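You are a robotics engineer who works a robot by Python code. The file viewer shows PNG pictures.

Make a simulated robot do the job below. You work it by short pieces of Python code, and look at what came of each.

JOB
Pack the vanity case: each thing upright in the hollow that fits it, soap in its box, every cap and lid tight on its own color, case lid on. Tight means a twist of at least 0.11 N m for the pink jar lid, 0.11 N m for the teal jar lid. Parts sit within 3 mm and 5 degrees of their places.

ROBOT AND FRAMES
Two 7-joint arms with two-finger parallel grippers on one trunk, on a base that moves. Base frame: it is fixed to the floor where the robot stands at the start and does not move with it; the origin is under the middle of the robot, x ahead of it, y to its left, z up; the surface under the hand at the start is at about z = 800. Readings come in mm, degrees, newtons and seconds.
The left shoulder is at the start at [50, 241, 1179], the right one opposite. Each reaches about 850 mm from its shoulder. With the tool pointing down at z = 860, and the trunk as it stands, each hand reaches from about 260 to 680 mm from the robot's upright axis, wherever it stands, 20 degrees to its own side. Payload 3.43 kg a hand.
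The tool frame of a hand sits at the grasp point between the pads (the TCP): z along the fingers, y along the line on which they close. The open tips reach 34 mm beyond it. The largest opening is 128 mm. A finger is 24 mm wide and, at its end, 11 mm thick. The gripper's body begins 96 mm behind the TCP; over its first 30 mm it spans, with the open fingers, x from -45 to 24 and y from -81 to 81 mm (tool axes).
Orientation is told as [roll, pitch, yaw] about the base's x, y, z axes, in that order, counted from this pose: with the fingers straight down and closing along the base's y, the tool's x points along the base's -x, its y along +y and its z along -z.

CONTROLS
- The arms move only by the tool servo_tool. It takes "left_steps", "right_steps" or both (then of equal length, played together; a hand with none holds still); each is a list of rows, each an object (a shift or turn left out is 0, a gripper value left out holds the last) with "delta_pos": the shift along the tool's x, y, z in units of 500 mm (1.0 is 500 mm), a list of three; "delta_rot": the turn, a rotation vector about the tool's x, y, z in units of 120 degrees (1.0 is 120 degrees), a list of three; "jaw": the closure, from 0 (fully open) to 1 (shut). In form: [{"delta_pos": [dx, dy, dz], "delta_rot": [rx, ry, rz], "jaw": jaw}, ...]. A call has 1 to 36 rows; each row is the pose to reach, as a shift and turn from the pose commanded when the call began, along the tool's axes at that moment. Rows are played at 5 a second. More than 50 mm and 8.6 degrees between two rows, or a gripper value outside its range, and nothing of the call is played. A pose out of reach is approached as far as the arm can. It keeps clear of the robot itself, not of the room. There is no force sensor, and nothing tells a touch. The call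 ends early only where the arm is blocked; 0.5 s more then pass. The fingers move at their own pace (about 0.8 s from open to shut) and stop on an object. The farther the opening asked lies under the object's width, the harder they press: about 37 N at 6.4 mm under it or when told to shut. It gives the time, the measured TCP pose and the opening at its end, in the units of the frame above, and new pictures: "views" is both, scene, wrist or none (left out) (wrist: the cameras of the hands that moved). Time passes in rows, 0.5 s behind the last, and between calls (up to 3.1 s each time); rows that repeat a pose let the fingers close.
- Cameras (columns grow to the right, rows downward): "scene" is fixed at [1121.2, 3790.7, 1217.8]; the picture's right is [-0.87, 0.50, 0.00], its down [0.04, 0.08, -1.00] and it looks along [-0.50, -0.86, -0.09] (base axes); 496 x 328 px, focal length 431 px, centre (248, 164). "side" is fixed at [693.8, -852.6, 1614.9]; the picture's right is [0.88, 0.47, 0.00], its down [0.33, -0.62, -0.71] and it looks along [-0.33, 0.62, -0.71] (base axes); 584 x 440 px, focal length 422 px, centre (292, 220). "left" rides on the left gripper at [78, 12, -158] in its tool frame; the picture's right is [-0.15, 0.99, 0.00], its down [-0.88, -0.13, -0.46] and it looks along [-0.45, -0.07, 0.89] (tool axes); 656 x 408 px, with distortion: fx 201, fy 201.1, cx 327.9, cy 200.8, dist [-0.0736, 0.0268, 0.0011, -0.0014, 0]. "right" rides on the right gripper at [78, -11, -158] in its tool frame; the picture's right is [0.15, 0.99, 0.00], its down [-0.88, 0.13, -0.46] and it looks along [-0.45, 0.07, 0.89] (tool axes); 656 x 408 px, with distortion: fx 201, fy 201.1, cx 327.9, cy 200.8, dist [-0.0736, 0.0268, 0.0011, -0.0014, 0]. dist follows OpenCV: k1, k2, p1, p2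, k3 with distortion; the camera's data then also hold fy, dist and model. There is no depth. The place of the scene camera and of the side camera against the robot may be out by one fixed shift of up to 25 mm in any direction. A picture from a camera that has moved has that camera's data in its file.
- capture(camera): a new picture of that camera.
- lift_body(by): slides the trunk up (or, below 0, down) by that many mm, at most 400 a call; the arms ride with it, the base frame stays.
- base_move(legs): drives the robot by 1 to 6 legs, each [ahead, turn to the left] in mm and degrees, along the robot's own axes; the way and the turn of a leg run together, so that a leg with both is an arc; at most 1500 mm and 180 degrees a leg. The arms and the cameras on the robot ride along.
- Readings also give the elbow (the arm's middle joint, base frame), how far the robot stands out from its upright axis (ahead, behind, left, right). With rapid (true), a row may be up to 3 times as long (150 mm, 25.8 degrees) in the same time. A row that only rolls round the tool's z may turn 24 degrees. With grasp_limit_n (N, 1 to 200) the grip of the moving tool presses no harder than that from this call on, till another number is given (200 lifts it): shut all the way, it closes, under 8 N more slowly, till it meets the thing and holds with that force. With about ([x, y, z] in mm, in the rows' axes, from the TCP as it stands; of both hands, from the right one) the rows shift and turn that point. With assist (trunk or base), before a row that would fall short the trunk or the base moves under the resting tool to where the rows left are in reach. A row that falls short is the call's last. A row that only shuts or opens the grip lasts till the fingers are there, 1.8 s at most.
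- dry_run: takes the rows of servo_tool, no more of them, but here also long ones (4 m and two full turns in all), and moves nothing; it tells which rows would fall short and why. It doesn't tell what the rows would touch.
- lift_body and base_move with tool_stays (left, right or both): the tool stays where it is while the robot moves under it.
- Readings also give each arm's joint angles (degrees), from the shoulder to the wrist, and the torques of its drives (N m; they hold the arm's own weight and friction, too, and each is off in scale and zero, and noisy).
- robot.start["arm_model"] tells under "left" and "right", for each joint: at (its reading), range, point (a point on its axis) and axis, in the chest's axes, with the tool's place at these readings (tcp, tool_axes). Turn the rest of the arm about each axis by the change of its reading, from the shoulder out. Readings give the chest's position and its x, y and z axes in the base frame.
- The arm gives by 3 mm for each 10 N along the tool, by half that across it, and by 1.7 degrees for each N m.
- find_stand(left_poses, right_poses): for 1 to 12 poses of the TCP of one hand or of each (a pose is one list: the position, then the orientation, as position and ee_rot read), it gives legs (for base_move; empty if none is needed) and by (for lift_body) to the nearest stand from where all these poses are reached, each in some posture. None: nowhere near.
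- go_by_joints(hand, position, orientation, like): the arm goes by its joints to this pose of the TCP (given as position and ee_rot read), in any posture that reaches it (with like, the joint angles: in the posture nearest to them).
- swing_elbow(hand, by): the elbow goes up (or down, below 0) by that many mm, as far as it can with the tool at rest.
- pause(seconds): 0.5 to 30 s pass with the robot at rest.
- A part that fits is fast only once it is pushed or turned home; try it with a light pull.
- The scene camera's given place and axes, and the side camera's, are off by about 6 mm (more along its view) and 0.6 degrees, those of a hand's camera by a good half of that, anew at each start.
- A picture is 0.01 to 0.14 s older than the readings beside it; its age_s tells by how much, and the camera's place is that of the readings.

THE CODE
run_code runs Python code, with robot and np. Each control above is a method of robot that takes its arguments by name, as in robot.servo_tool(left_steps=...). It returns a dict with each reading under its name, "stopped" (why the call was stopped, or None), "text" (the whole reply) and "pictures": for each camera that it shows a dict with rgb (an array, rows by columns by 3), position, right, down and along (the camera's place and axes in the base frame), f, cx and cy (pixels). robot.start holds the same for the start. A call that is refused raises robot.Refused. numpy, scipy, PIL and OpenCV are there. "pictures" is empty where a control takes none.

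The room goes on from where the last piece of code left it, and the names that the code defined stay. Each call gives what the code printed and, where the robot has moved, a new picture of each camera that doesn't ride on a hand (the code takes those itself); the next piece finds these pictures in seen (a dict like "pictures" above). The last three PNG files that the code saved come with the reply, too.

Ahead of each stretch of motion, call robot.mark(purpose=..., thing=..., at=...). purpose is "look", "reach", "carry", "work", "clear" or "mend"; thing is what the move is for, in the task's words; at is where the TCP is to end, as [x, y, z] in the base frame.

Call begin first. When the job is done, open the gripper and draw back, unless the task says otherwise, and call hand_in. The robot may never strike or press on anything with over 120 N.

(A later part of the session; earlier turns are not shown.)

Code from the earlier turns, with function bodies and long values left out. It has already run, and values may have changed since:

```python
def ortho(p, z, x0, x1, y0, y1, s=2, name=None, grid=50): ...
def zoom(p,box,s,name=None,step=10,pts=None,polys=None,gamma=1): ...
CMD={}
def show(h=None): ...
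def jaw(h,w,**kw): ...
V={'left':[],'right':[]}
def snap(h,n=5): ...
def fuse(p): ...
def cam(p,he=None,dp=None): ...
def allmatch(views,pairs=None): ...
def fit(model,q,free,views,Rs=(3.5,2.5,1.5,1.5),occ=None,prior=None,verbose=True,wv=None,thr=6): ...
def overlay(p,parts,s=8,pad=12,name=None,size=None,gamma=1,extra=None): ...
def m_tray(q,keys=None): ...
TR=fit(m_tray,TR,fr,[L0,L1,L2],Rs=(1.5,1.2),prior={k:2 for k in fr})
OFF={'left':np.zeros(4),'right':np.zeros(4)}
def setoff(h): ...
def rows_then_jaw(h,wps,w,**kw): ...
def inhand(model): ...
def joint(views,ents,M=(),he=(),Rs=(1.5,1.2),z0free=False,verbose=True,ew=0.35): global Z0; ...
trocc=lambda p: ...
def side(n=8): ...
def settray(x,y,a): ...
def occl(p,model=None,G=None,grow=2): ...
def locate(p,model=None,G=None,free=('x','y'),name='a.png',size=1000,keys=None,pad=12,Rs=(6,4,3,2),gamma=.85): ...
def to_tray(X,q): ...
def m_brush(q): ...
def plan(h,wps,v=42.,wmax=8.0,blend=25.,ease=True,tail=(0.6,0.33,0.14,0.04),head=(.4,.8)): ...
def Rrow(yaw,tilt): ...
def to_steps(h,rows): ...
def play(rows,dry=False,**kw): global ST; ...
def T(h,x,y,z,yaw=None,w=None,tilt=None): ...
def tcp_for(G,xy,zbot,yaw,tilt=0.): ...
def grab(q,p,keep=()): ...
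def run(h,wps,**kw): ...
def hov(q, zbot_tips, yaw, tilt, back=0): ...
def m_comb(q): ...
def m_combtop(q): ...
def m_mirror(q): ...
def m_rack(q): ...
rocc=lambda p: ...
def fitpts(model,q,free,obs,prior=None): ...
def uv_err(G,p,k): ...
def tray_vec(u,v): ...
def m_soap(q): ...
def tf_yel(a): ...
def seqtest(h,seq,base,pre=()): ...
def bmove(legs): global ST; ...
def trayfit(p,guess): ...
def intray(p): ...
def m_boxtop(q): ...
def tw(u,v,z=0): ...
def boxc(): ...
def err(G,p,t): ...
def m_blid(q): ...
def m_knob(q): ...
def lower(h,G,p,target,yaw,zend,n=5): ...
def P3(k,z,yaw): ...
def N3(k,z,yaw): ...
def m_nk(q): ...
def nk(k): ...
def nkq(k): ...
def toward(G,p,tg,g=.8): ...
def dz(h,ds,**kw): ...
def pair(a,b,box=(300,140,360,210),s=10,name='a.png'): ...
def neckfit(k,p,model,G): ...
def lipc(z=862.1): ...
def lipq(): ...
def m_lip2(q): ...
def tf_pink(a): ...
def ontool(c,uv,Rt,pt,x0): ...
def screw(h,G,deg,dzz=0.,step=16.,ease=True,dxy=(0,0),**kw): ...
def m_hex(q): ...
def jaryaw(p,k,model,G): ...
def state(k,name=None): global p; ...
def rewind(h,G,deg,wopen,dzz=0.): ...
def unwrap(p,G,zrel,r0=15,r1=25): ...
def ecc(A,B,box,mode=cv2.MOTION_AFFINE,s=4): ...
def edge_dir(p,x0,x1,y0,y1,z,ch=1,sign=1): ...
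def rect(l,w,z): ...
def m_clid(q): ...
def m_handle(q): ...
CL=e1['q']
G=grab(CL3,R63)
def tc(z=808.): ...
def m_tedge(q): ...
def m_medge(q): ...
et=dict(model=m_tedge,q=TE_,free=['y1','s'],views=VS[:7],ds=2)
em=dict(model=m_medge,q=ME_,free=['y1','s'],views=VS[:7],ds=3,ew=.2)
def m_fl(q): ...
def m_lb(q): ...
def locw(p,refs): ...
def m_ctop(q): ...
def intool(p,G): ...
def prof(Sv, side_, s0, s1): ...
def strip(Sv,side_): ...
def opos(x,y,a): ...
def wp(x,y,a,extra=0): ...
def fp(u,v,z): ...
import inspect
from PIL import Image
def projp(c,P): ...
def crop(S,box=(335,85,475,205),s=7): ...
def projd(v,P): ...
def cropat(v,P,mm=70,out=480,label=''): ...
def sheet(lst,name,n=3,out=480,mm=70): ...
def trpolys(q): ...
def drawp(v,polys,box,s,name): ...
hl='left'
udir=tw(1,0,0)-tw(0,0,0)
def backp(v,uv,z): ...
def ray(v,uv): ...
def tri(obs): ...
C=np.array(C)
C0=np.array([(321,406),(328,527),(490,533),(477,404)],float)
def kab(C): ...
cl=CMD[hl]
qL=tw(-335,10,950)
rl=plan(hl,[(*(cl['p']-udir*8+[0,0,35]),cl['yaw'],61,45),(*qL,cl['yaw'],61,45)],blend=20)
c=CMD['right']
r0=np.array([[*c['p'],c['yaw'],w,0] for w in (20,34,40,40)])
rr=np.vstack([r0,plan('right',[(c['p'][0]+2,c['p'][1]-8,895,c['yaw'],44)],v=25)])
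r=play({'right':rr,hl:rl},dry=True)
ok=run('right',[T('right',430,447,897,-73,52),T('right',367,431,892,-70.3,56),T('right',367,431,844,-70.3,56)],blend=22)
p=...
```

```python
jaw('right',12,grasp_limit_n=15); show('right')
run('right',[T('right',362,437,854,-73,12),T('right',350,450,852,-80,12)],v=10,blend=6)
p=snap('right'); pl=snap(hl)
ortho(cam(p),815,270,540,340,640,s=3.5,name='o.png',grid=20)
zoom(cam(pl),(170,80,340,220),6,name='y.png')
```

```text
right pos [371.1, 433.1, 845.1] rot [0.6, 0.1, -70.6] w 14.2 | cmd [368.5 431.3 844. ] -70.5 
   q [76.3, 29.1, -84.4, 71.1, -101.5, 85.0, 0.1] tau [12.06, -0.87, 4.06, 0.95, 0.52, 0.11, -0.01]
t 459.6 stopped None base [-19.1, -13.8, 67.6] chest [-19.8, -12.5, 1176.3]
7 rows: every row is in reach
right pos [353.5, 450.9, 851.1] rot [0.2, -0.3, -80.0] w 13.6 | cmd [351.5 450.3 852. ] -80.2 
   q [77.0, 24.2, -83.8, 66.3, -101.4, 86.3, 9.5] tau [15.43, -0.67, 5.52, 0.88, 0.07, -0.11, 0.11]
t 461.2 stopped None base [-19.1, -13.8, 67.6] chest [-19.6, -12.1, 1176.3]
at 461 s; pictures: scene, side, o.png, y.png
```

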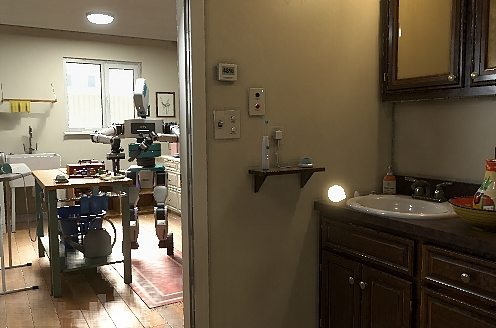

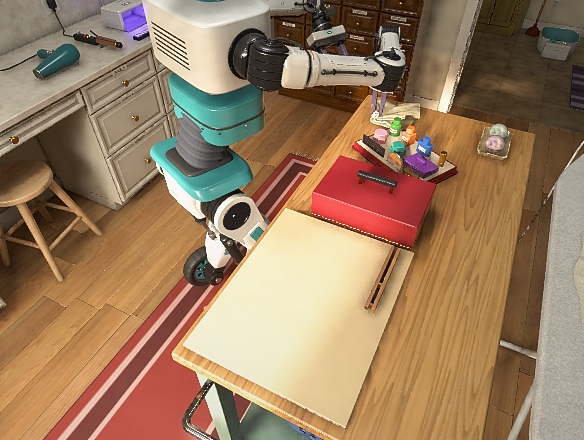

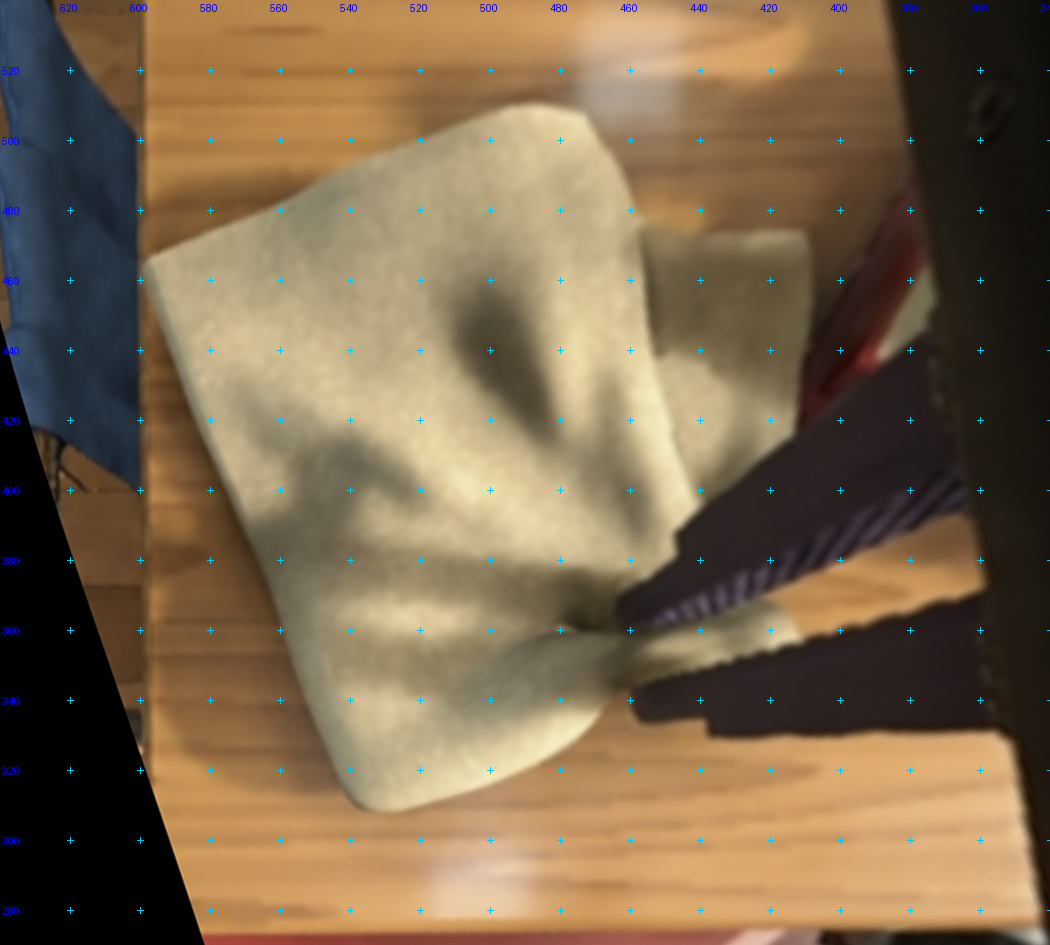

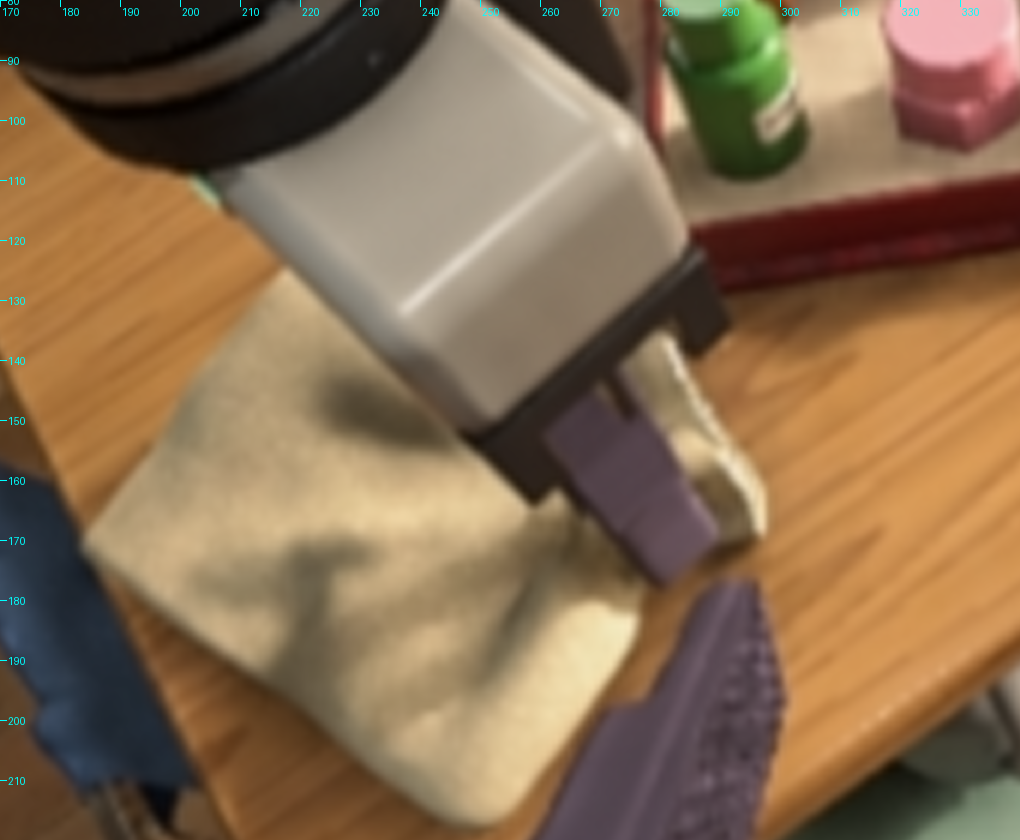

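```python
run('right',[T('right',350,453,856,-70,12),T('right',350,455,852,-60,12)],v=10,wmax=4,blend=6)
p=snap('right'); pl=snap(hl)
ortho(cam(p),812,270,540,340,640,s=3.5,name='o.png',grid=20)
zoom(cam(pl),(170,80,340,220),6,name='y.png')
```

```text
9 rows: every row is in reach
right pos [353.7, 454.6, 851.1] rot [-0.1, -0.2, -60.4] w 13.2 | cmd [351.5 455.3 852. ] -60.2 
   q [77.6, 23.5, -84.6, 64.6, -100.6, 85.7, -11.0] tau [15.55, -0.85, 5.38, 0.52, -0.01, -0.13, -0.1]
t 463.2 stopped None base [-19.2, -13.8, 67.6] chest [-19.6, -12.1, 1176.3]
at 463 s; pictures: scene, side, o.png, y.png
```

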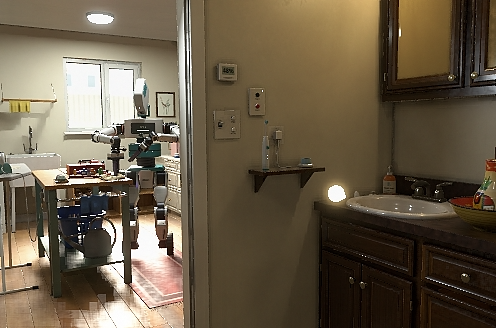

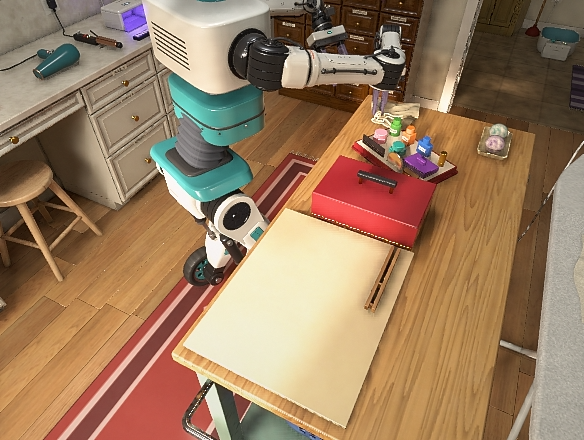

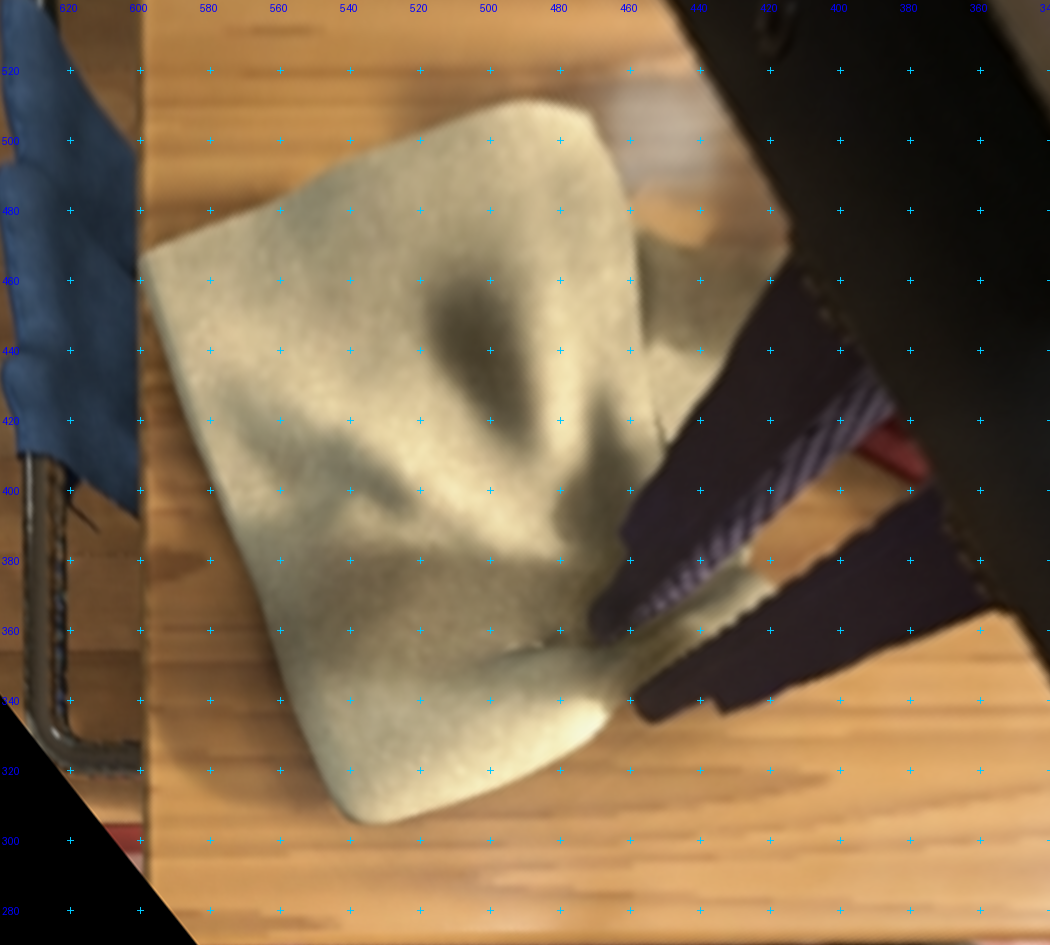

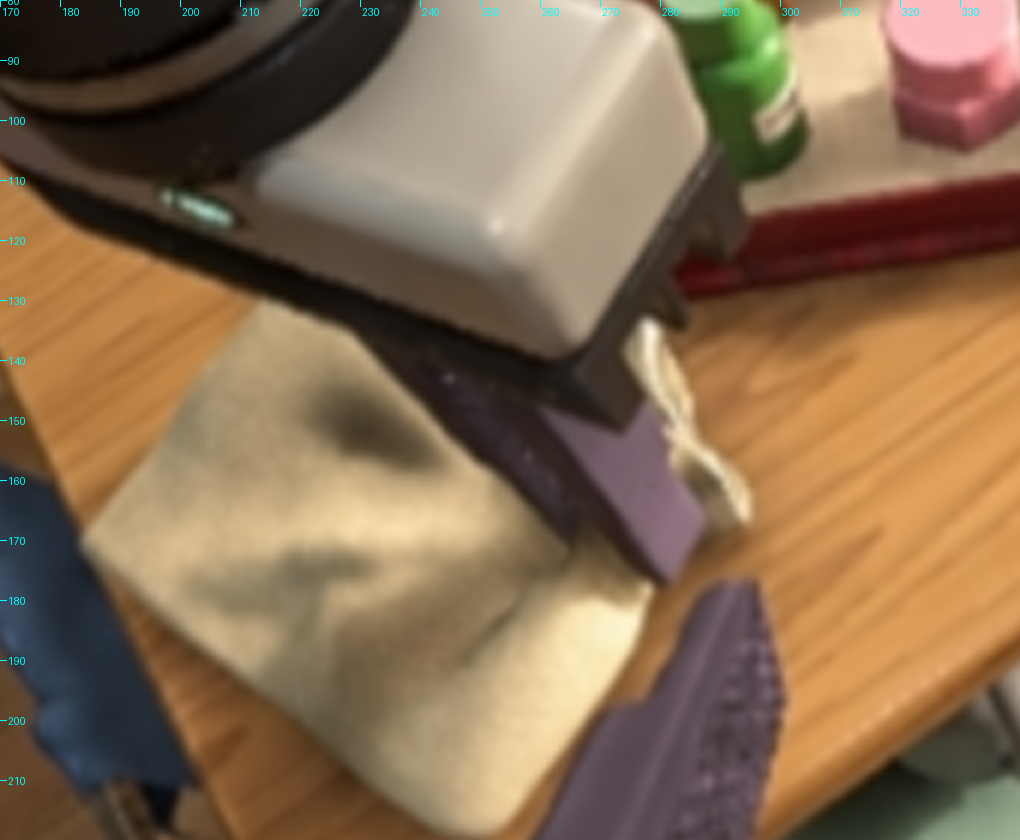

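```python
robot.mark(purpose='clear',thing='towel',at=[445.,410.,915.])
rows=np.array([[*CMD['right']['p'],CMD['right']['yaw'],w,0] for w in (24,40,46,46)])
c=CMD['right']; w0=c['w']; c['w']=46
rr=np.vstack([rows,plan('right',[T('right',354,454,900,-66,46),T('right',445,412,915,-92,46)],blend=25)]); c['w']=w0
r=play({'right':rr},dry=True)
if 'every row' in r['text']:
    play({'right':rr}); show('right')
    p=snap('right'); pl=snap(hl)
    ortho(cam(p),812,270,540,340,640,s=3.5,name='o.png',grid=20)
    zoom(cam(pl),(170,80,340,220),6,name='y.png')
    zoom(cam(p),(260,100,400,220),8,name='z.png')
```

```text
12 rows: every row is in reach
right pos [448.3, 415.1, 914.0] rot [-0.3, 0.0, -91.8] w 46.4 | cmd [446.5 412.3 915. ] -92.2 
   q [81.8, 37.0, -80.4, 69.6, -97.6, 92.1, 11.4] tau [15.92, 0.26, 5.95, 0.88, -0.03, 0.07, 0.07]
t 475.9 stopped None base [-19.1, -13.8, 67.6] chest [-19.5, -12.0, 1176.3]
at 476 s; pictures: scene, side, o.png, y.png, z.png
```

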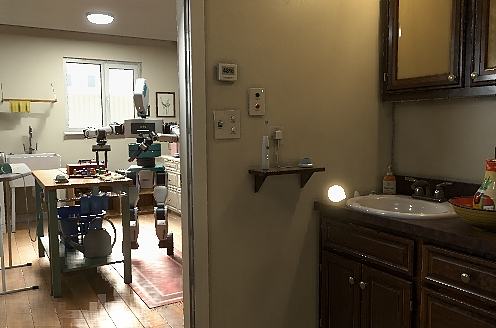

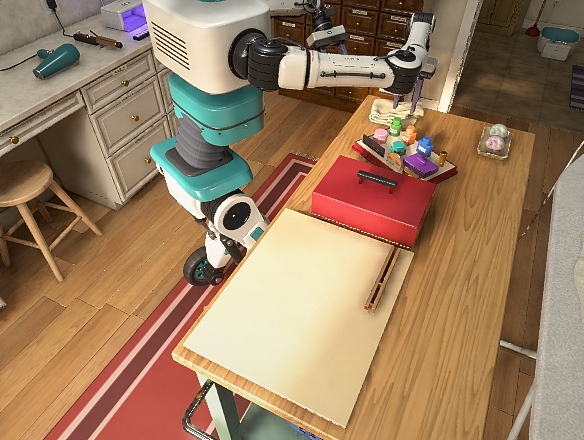

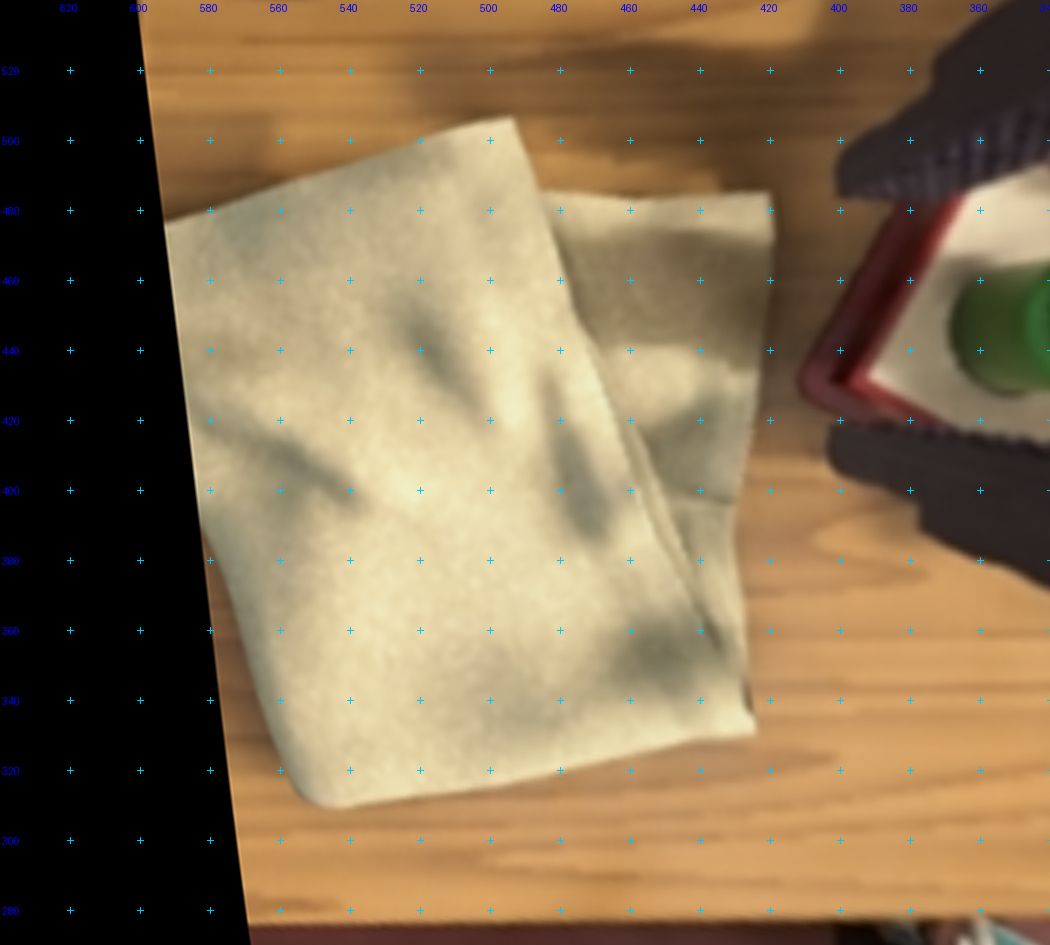

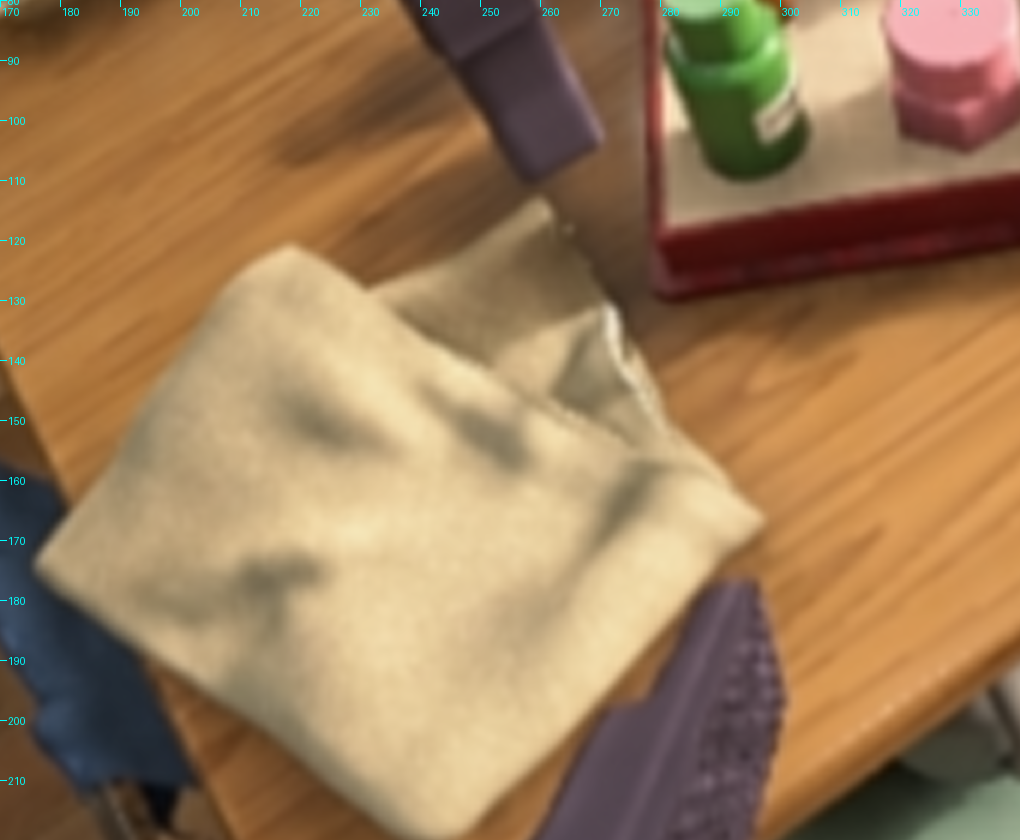

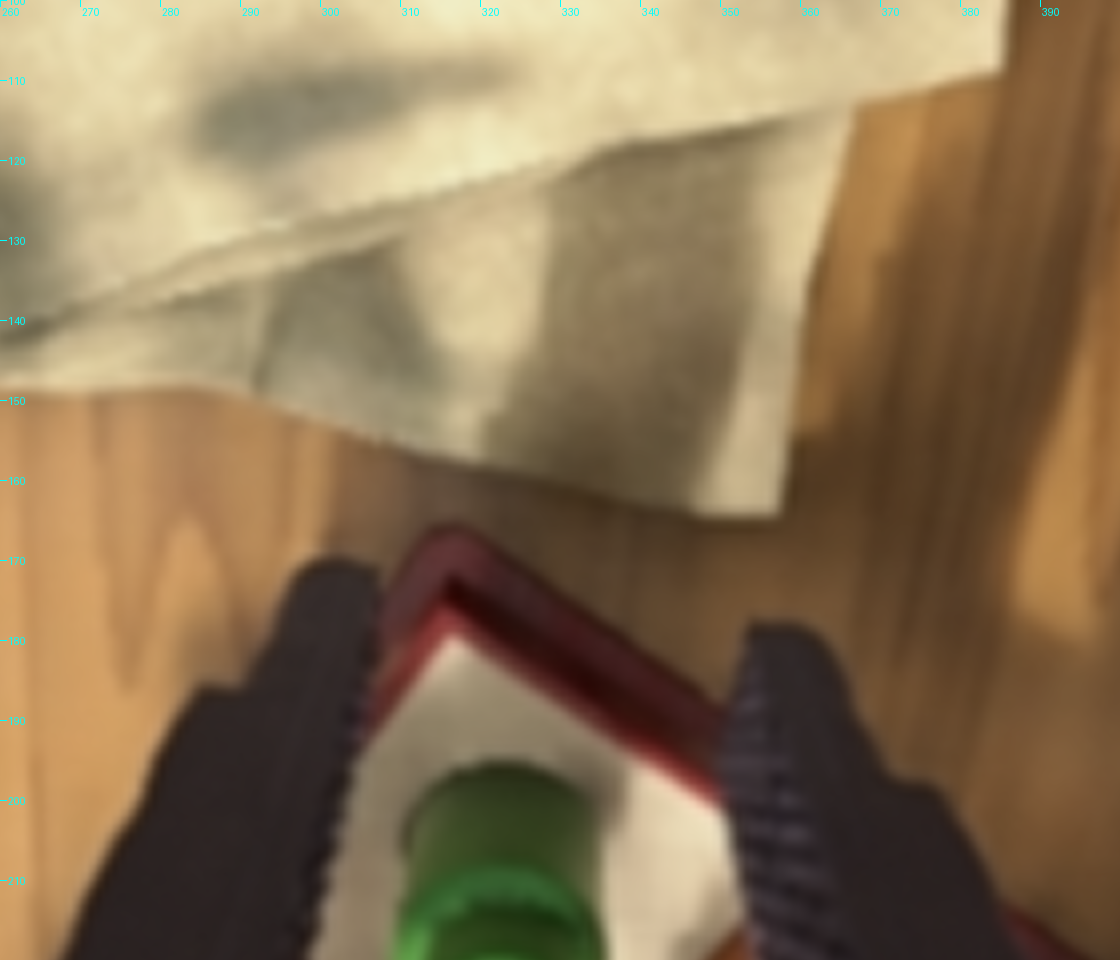

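```python
h='right'
pA=V['right'][-1]
OFF['right']=np.array([-1.0,0.,0.,0.1])
robot.mark(purpose='reach',thing='case lid handle',at=[498.5,-3.5,923.5])
run(h,[T(h,462,340,990,-108,56),T(h,498.5,-3.5,985,-180,56)],blend=60)
p=snap(h)
Image.fromarray(np.clip(p['rgb'],0,255).astype(np.uint8)).resize((1312,816),Image.LANCZOS).save('now.png')
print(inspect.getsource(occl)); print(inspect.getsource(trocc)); print(et, em)
```

```text
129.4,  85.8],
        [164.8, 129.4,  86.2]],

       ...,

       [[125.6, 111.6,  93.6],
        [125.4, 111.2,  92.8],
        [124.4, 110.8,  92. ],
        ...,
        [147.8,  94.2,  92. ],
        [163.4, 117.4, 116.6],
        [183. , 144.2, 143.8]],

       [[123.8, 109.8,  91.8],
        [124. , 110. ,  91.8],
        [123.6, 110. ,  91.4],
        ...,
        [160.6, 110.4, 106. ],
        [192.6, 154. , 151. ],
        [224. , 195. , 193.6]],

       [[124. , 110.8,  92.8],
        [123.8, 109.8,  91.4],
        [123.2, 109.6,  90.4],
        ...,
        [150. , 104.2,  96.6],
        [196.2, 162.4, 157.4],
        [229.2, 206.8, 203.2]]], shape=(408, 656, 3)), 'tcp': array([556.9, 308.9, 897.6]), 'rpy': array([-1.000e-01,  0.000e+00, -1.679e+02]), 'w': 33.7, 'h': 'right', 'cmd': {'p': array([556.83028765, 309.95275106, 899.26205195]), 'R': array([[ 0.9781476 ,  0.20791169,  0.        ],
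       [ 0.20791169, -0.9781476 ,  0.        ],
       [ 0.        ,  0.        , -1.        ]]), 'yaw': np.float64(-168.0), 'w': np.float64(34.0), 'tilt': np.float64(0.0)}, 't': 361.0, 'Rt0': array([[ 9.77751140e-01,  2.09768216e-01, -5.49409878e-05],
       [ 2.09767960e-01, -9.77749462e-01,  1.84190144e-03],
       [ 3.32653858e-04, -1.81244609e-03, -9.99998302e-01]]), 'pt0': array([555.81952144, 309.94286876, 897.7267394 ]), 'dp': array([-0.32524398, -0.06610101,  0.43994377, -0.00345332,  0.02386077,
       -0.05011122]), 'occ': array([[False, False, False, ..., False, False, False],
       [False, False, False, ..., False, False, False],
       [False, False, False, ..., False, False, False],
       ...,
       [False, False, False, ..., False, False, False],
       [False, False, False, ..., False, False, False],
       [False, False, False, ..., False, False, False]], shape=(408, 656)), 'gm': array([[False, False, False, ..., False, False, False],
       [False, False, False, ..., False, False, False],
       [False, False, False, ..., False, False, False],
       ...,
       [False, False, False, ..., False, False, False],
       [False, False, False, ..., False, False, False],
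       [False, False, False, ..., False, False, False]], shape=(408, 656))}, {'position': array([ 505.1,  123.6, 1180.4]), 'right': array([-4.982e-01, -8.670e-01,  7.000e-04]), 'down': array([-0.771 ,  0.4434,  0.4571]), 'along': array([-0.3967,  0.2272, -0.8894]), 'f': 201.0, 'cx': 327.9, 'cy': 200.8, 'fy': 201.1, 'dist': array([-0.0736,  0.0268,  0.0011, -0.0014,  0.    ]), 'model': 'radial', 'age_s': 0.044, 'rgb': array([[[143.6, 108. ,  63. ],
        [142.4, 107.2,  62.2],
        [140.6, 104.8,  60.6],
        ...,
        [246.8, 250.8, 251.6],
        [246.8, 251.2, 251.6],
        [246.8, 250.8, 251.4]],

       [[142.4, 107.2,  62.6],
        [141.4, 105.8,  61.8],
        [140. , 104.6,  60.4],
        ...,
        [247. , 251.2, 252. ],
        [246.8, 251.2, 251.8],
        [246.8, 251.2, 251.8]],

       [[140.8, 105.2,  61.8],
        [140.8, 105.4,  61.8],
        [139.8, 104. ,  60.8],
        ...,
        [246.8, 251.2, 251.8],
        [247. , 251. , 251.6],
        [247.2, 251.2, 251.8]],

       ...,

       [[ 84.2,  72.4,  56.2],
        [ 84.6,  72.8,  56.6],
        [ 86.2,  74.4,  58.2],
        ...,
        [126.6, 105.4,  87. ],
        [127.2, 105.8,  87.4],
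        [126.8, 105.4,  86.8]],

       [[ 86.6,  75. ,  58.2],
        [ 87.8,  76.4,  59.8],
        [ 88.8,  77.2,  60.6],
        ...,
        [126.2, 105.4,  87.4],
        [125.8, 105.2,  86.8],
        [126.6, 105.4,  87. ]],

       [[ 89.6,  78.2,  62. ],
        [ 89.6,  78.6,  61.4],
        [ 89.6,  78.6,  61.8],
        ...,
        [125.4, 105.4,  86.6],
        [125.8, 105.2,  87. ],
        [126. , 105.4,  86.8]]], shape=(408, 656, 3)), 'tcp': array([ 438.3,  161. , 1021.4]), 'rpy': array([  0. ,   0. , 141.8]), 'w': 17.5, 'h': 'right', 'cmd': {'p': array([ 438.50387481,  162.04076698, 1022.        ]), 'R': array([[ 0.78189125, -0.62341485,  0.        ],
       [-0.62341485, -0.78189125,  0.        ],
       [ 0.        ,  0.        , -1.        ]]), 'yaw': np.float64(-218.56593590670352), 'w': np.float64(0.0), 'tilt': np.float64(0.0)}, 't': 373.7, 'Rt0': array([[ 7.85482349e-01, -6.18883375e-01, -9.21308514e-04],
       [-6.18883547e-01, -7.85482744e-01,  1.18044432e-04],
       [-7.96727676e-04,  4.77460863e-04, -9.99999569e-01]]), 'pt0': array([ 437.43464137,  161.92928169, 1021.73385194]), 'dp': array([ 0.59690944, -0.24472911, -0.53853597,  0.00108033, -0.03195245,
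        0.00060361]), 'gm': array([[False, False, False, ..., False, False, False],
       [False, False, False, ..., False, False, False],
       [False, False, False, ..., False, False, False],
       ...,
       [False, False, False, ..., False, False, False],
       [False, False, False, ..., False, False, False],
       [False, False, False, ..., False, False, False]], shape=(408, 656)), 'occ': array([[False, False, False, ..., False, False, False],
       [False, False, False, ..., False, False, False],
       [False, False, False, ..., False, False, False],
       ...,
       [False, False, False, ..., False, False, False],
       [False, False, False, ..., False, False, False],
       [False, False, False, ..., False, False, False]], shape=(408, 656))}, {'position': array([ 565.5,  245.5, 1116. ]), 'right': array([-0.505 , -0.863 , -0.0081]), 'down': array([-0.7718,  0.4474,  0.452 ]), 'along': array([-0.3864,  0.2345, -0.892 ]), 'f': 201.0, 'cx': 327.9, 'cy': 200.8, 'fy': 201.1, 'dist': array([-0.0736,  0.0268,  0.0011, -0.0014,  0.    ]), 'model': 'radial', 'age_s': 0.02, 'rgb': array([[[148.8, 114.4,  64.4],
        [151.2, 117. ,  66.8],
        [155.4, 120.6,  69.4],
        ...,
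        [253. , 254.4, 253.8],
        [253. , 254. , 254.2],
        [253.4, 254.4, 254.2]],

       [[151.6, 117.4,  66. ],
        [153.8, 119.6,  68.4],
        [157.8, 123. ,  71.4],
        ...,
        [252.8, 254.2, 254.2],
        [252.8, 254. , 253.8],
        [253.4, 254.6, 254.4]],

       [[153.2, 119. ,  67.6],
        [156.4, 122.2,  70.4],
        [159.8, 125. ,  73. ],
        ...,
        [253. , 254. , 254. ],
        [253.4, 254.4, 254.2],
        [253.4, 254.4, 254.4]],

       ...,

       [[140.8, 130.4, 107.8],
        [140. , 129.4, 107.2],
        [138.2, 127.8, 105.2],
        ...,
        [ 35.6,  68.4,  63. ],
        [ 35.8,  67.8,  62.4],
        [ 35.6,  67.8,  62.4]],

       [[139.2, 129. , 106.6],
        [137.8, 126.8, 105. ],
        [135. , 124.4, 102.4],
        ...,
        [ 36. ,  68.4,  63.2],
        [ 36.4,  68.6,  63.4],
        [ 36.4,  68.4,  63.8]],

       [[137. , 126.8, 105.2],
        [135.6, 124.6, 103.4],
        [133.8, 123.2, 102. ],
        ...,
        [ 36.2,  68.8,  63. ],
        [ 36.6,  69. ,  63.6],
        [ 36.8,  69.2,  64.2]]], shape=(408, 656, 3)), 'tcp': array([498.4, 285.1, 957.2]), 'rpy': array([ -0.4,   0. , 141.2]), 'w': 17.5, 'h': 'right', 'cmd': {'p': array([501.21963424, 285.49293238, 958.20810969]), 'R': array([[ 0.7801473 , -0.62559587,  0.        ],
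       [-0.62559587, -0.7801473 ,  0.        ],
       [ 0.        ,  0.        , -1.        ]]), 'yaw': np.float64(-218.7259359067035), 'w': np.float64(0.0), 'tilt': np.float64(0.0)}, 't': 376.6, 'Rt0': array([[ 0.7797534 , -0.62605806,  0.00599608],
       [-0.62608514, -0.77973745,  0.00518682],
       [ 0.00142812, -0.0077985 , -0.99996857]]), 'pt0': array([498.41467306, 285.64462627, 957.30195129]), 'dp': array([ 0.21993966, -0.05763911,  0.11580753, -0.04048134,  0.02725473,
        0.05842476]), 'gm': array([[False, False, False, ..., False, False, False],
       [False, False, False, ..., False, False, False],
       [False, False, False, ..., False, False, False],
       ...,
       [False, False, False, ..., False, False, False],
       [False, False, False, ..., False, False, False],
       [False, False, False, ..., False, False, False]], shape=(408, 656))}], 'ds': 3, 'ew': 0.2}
at 479 s; pictures: scene, side, now.png
```

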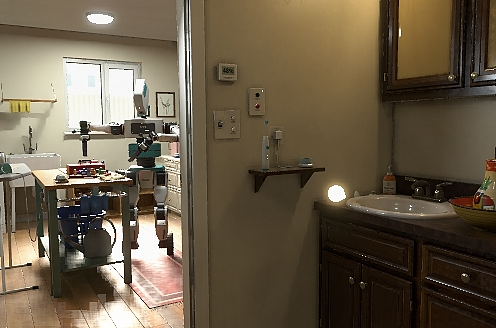

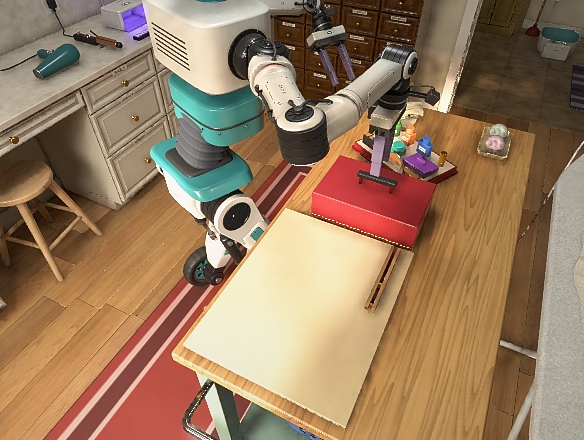

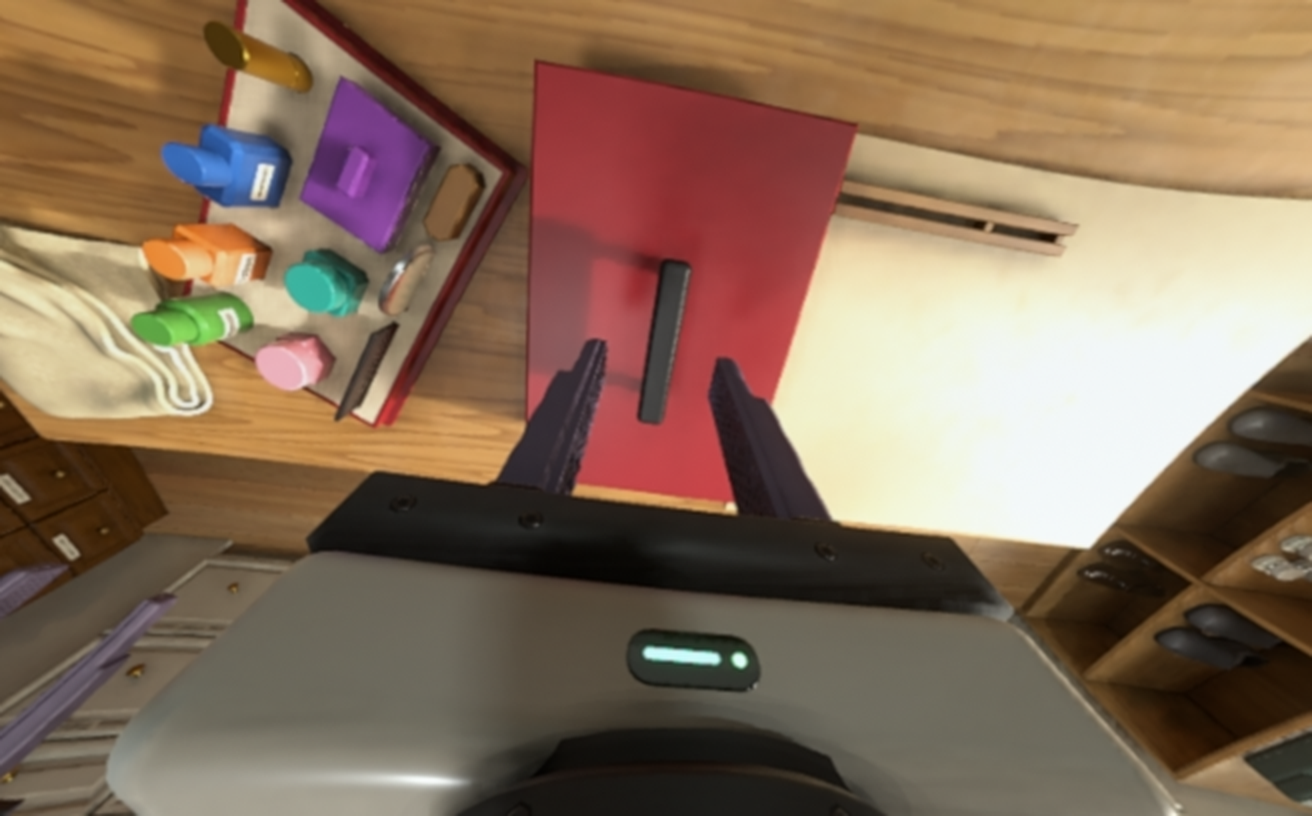

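```python
print({k:v for k,v in et.items() if k not in('views','occ','model')}, {k:v for k,v in em.items() if k not in('views','occ','model')})
print([i for i,v in enumerate(V['right']) if any(v is w for w in et['views'])],[i for i,v in enumerate(V['right']) if any(v is w for w in em['views'])])
for i in range(84,len(V['right'])): print(i,V['right'][i]['tcp'])
pH=p; pB=V['right'][87]; pL=V['left'][-1]
for v in (pH,pA,pB,pL): fuse(v)
print(pB['tcp'],pB['dp'])
```

```text
{'q': {'y1': np.float64(603.7476113519008), 's': np.float64(1.2230744852742605)}, 'free': ['y1', 's'], 'ds': 2} {'q': {'y1': np.float64(-107.06596906976705), 's': np.float64(1.4738124432321111)}, 'free': ['y1', 's'], 'ds': 3, 'ew': 0.2}
[55, 57, 59, 60, 61, 64, 65] [55, 57, 59, 60, 61, 64, 65]
84 [463.  447.7 875.8]
85 [442.8 469.1 856.3]
86 [469.8 414.8 965.4]
87 [484.  413.3 840.8]
88 [477.3 461.1 847.4]
89 [478.7 455.  893.5]
90 [370.4 432.3 844.3]
91 [353.5 450.9 851.1]
92 [353.7 454.6 851.1]
93 [448.3 415.1 914. ]
94 [499.4  -2.1 983.2]
[484.  413.3 840.8] [0. 0. 0. 0. 0. 0.]
at 479 s; pictures: none, as the robot has not moved
```

```python
pB=V['right'][86]
vs=[pH,pA,pB,pL]
for v in vs: fuse(v); v['dp']=np.zeros(6)
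refs0=[V['right'][i] for i in (55,64,65)]
CL.update(x=498.5,y=-3.5,z=800,a=0.)
# rough start per view
CL.update(fit(m_clid,CL,['x','y','a'],[pH],Rs=(4,3,2)))
for v in vs:
    occl(v,None,None,3); q=fit(m_tray,TR,['x','y','a'],[v],Rs=(4,3,2),occ=trocc,verbose=True,prior=dict(x=4,y=4,a=1.5),thr=12)
M_=allmatch(refs0+vs,pairs=lambda i,j:i>=len(refs0))
print([(len(m['W'])) for m in M_])
```

```text
{'x': 498.18, 'y': -3.38, 'a': -0.4} n [276] rms 0.57
{'x': 506.86, 'y': 258.42, 'a': -29.16} n [215] rms 0.52
{'x': 505.1, 'y': 261.53, 'a': -29.09} n [14] rms 0.15
{'x': 505.72, 'y': 261.18, 'a': -29.21} n [100] rms 0.42
{'x': 507.04, 'y': 259.56, 'a': -29.13} n [54] rms 0.34
[8, 12, 13, 3, 27, 11, 10, 40, 4, 11, 25, 6, 20, 11]
at 479 s; pictures: none, as the robot has not moved
```

```python
settray(506,260,-29.15)
for v in vs: occl(v,None,None,3)
qT=dict(TR)
joint(vs,[dict(model=m_tray,q=qT,free=['x','y','a'],views=vs,occ=trocc),dict(model=m_clid,q=CL,free=['x','y','a'],views=[pH]),dict(et,free=[],views=[pB,pL]),dict(em,free=[],views=[pH])],M_,Rs=(3,2,1.5,1.2))
settray(qT['x'],qT['y'],qT['a']); setoff(h)
drawp(pH,trpolys(TR),(60,0,300,230),5,'c.png')
overlay(pH,m_clid(CL)+m_handle(CL),size=1000,name='a.png')
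```

```text
dp [[0.34, 0.55, 0.35, -0.01, -0.04, 0.04], [0.99, -0.82, 0.51, -0.05, -0.12, -0.0], [1.13, -0.99, -0.14, -0.01, 0.02, 0.03], [-0.44, 0.21, -0.67, -0.02, 0.05, -0.04]]
{'x': (507.22, 0.26), 'y': (259.36, 0.26), 'a': (-29.05, 0.11)} [151, 11, 74, 47]
{'x': (498.75, 0.35), 'y': (-2.82, 0.36), 'a': (-0.4, 0.12)} [183]
{} [0, 30]
{} [0]
est [498.47  -1.29 984.02] [ 2.0000e-02  2.4000e-01 -1.7986e+02] off [-1.03  2.21 -0.98  0.24]
at 479 s; pictures: c.png, a.png
```

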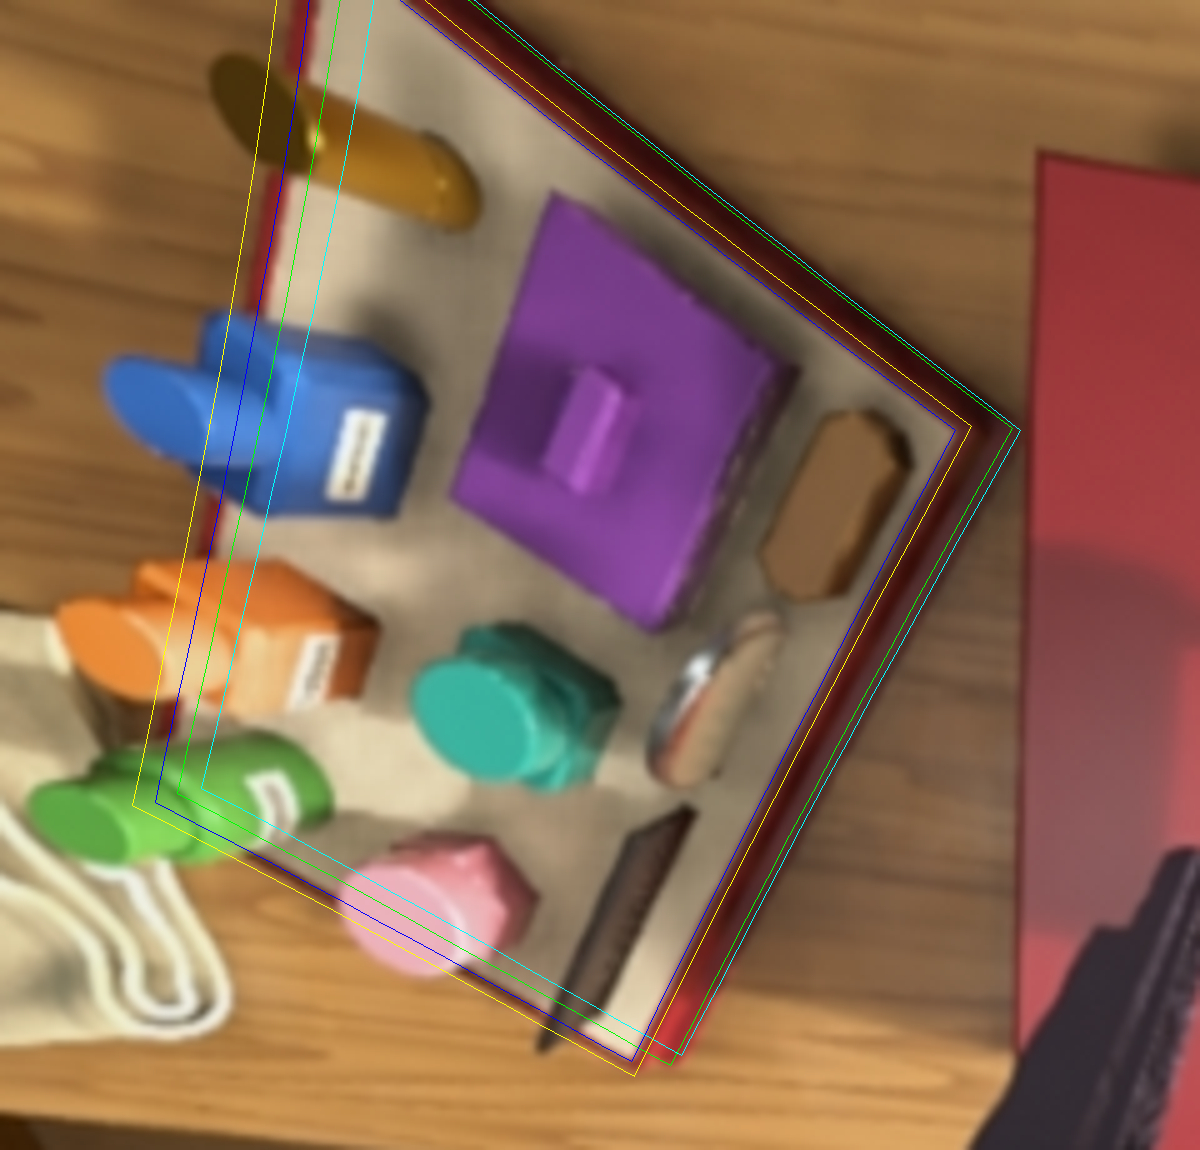

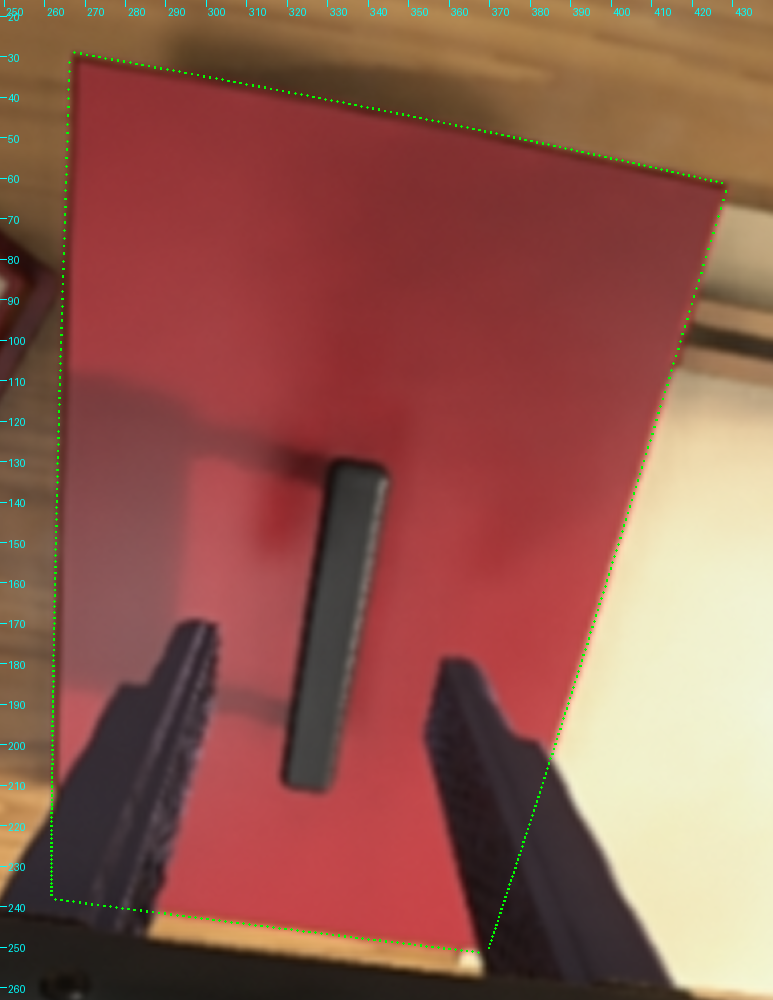

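```python
rows=rows_then_jaw(h,[T(h,CL['x'],CL['y'],923.5,CL['a']-180,40)],0,v=30)
play({h:rows},grasp_limit_n=200); show(h)
p=snap(h); fuse(p); p['dp']=pH['dp'].copy()
G0=dict(G); G=grab(CL,p); print({k:round(float(G[k]),2) for k in ('x','y','z','a','rx','ry')})
joint([],[dict(model=m_clid,q=G,free=['x','y','a'],views=[p],hand=True,ew=1)],Rs=(3,2,1.5))
overlay(p,inhand(m_clid)(G,p),size=1000,name='a.png')
```

```text
right pos [499.6, -4.5, 924.2] rot [0.2, 0.0, 179.1] w 17.7 | cmd [499.8  -5.  924.5] -180.6 
   q [84.3, 120.8, -90.8, 132.3, -91.8, 84.0, 80.1] tau [0.33, 0.87, 5.47, 0.05, 0.02, 0.1, 0.07]
t 481.2 stopped None base [-19.1, -13.8, 67.6] chest [-19.3, -11.6, 1178.8]
{'x': 0.76, 'y': -1.09, 'z': -124.41, 'a': -179.61, 'rx': -0.25, 'ry': -0.06}
{'x': (1.34, 0.03), 'y': (-0.69, 0.04), 'a': (-179.74, 0.02)} [284]
at 481 s; pictures: scene, side, a.png
```

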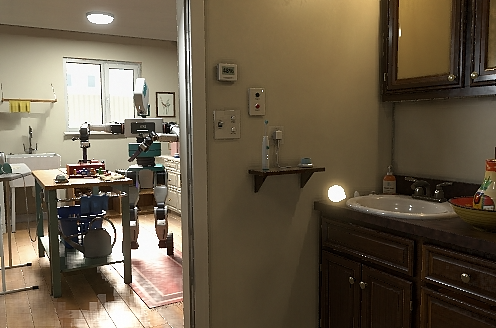

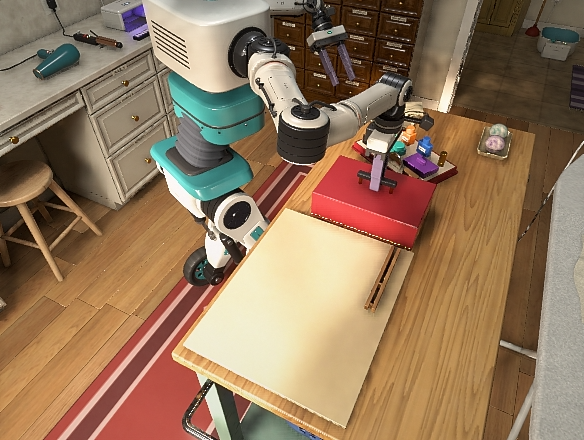

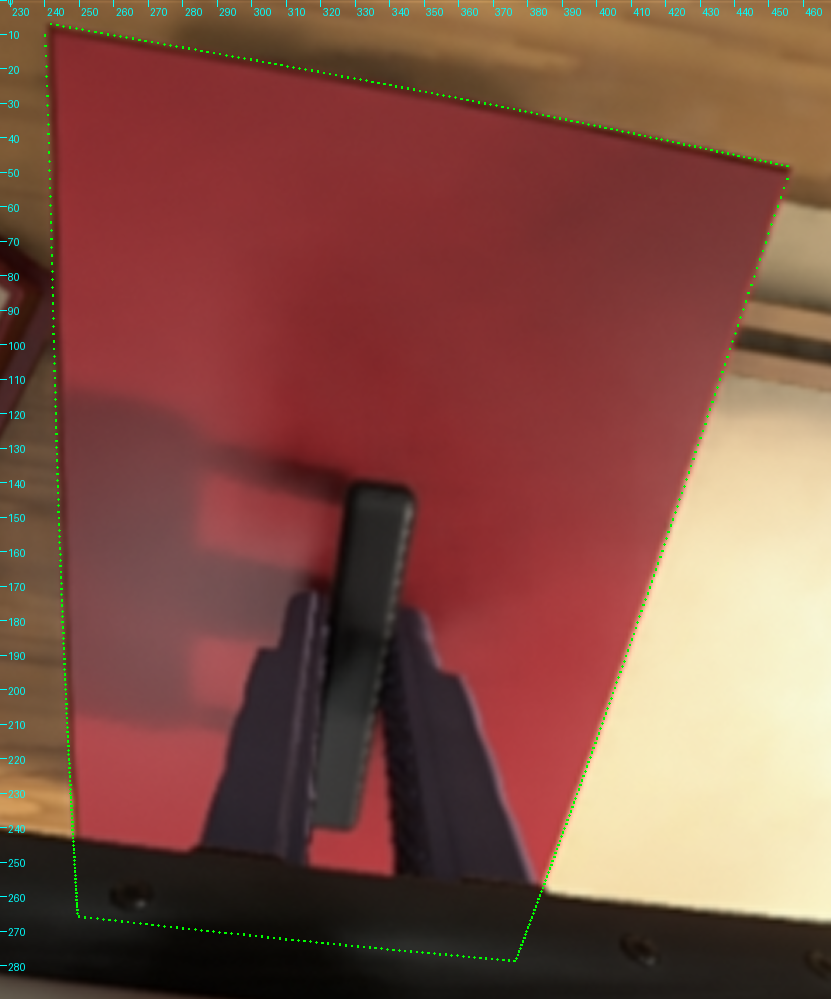

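```python
OFF[h]=np.array([-1.8,0.3,-0.8,0.])
yawL=TR['a']-G['a']-360
q=tcp_for(G,tc()[:2],834,yawL); print(q,yawL)
c=CMD[h]['p']
robot.mark(purpose='carry',thing='case lid onto the vanity case',at=[float(q[0]),float(q[1]),932.5])
run(h,[(c[0],c[1],1030,CMD[h]['yaw'],0),T(h,q[0],q[1],1030,yawL,0),T(h,q[0],q[1],q[2],yawL,0)],blend=[22,20],v=36)
p=snap(h); fuse(p)
joint([],[dict(model=m_clid,q=G,free=['x','y','a'],views=[p],hand=True,ew=1)],Rs=(3,2,1.5))
refs=[pH,pB,pA,V['right'][65],V['right'][64],V['right'][55]]
locw(p,refs)
S=side(); W=Image.new('RGB',(750,560)); W.paste(strip(S,'u'),(0,0)); W.paste(strip(S,'v'),(0,280)); W.resize((1125,840)).save('s.png')
pl=snap(hl); zoom(cam(pl),(240,0,420,150),6,name='y.png')
Image.fromarray(np.clip(p['rgb'],0,255).astype(np.uint8)).resize((1312,816),Image.LANCZOS).save('now.png')
```

```text
[508.50346917 258.49764347 958.41413969] -209.30385527173505
16 rows: every row is in reach
right pos [509.2, 259.3, 959.3] rot [-0.1, 0.2, 150.7] w 17.5 | cmd [510.3 258.2 959.2] -209.3 
   q [76.2, 67.1, -69.7, 99.3, -94.4, 98.3, 127.7] tau [11.71, 1.42, 7.49, 0.14, -0.01, 0.08, -0.02]
t 484.9 stopped None base [-19.1, -13.8, 67.6] chest [-19.1, -11.5, 1178.6]
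{'x': (1.37, 0.02), 'y': (-0.4, 0.04), 'a': (-179.83, 0.02)} [301]
dp [[-0.01, -0.98, -0.42, 0.04, -0.06, 0.1]]
{} [96]
{} [50]
est [508.4  258.85 958.79] [ -0.21   0.22 150.78] off [-1.91  0.65 -0.43  0.08]
err [ -0.19  -0.41 -26.37] yaw err 0.01
at 485 s; pictures: scene, side, s.png, y.png, now.png
```

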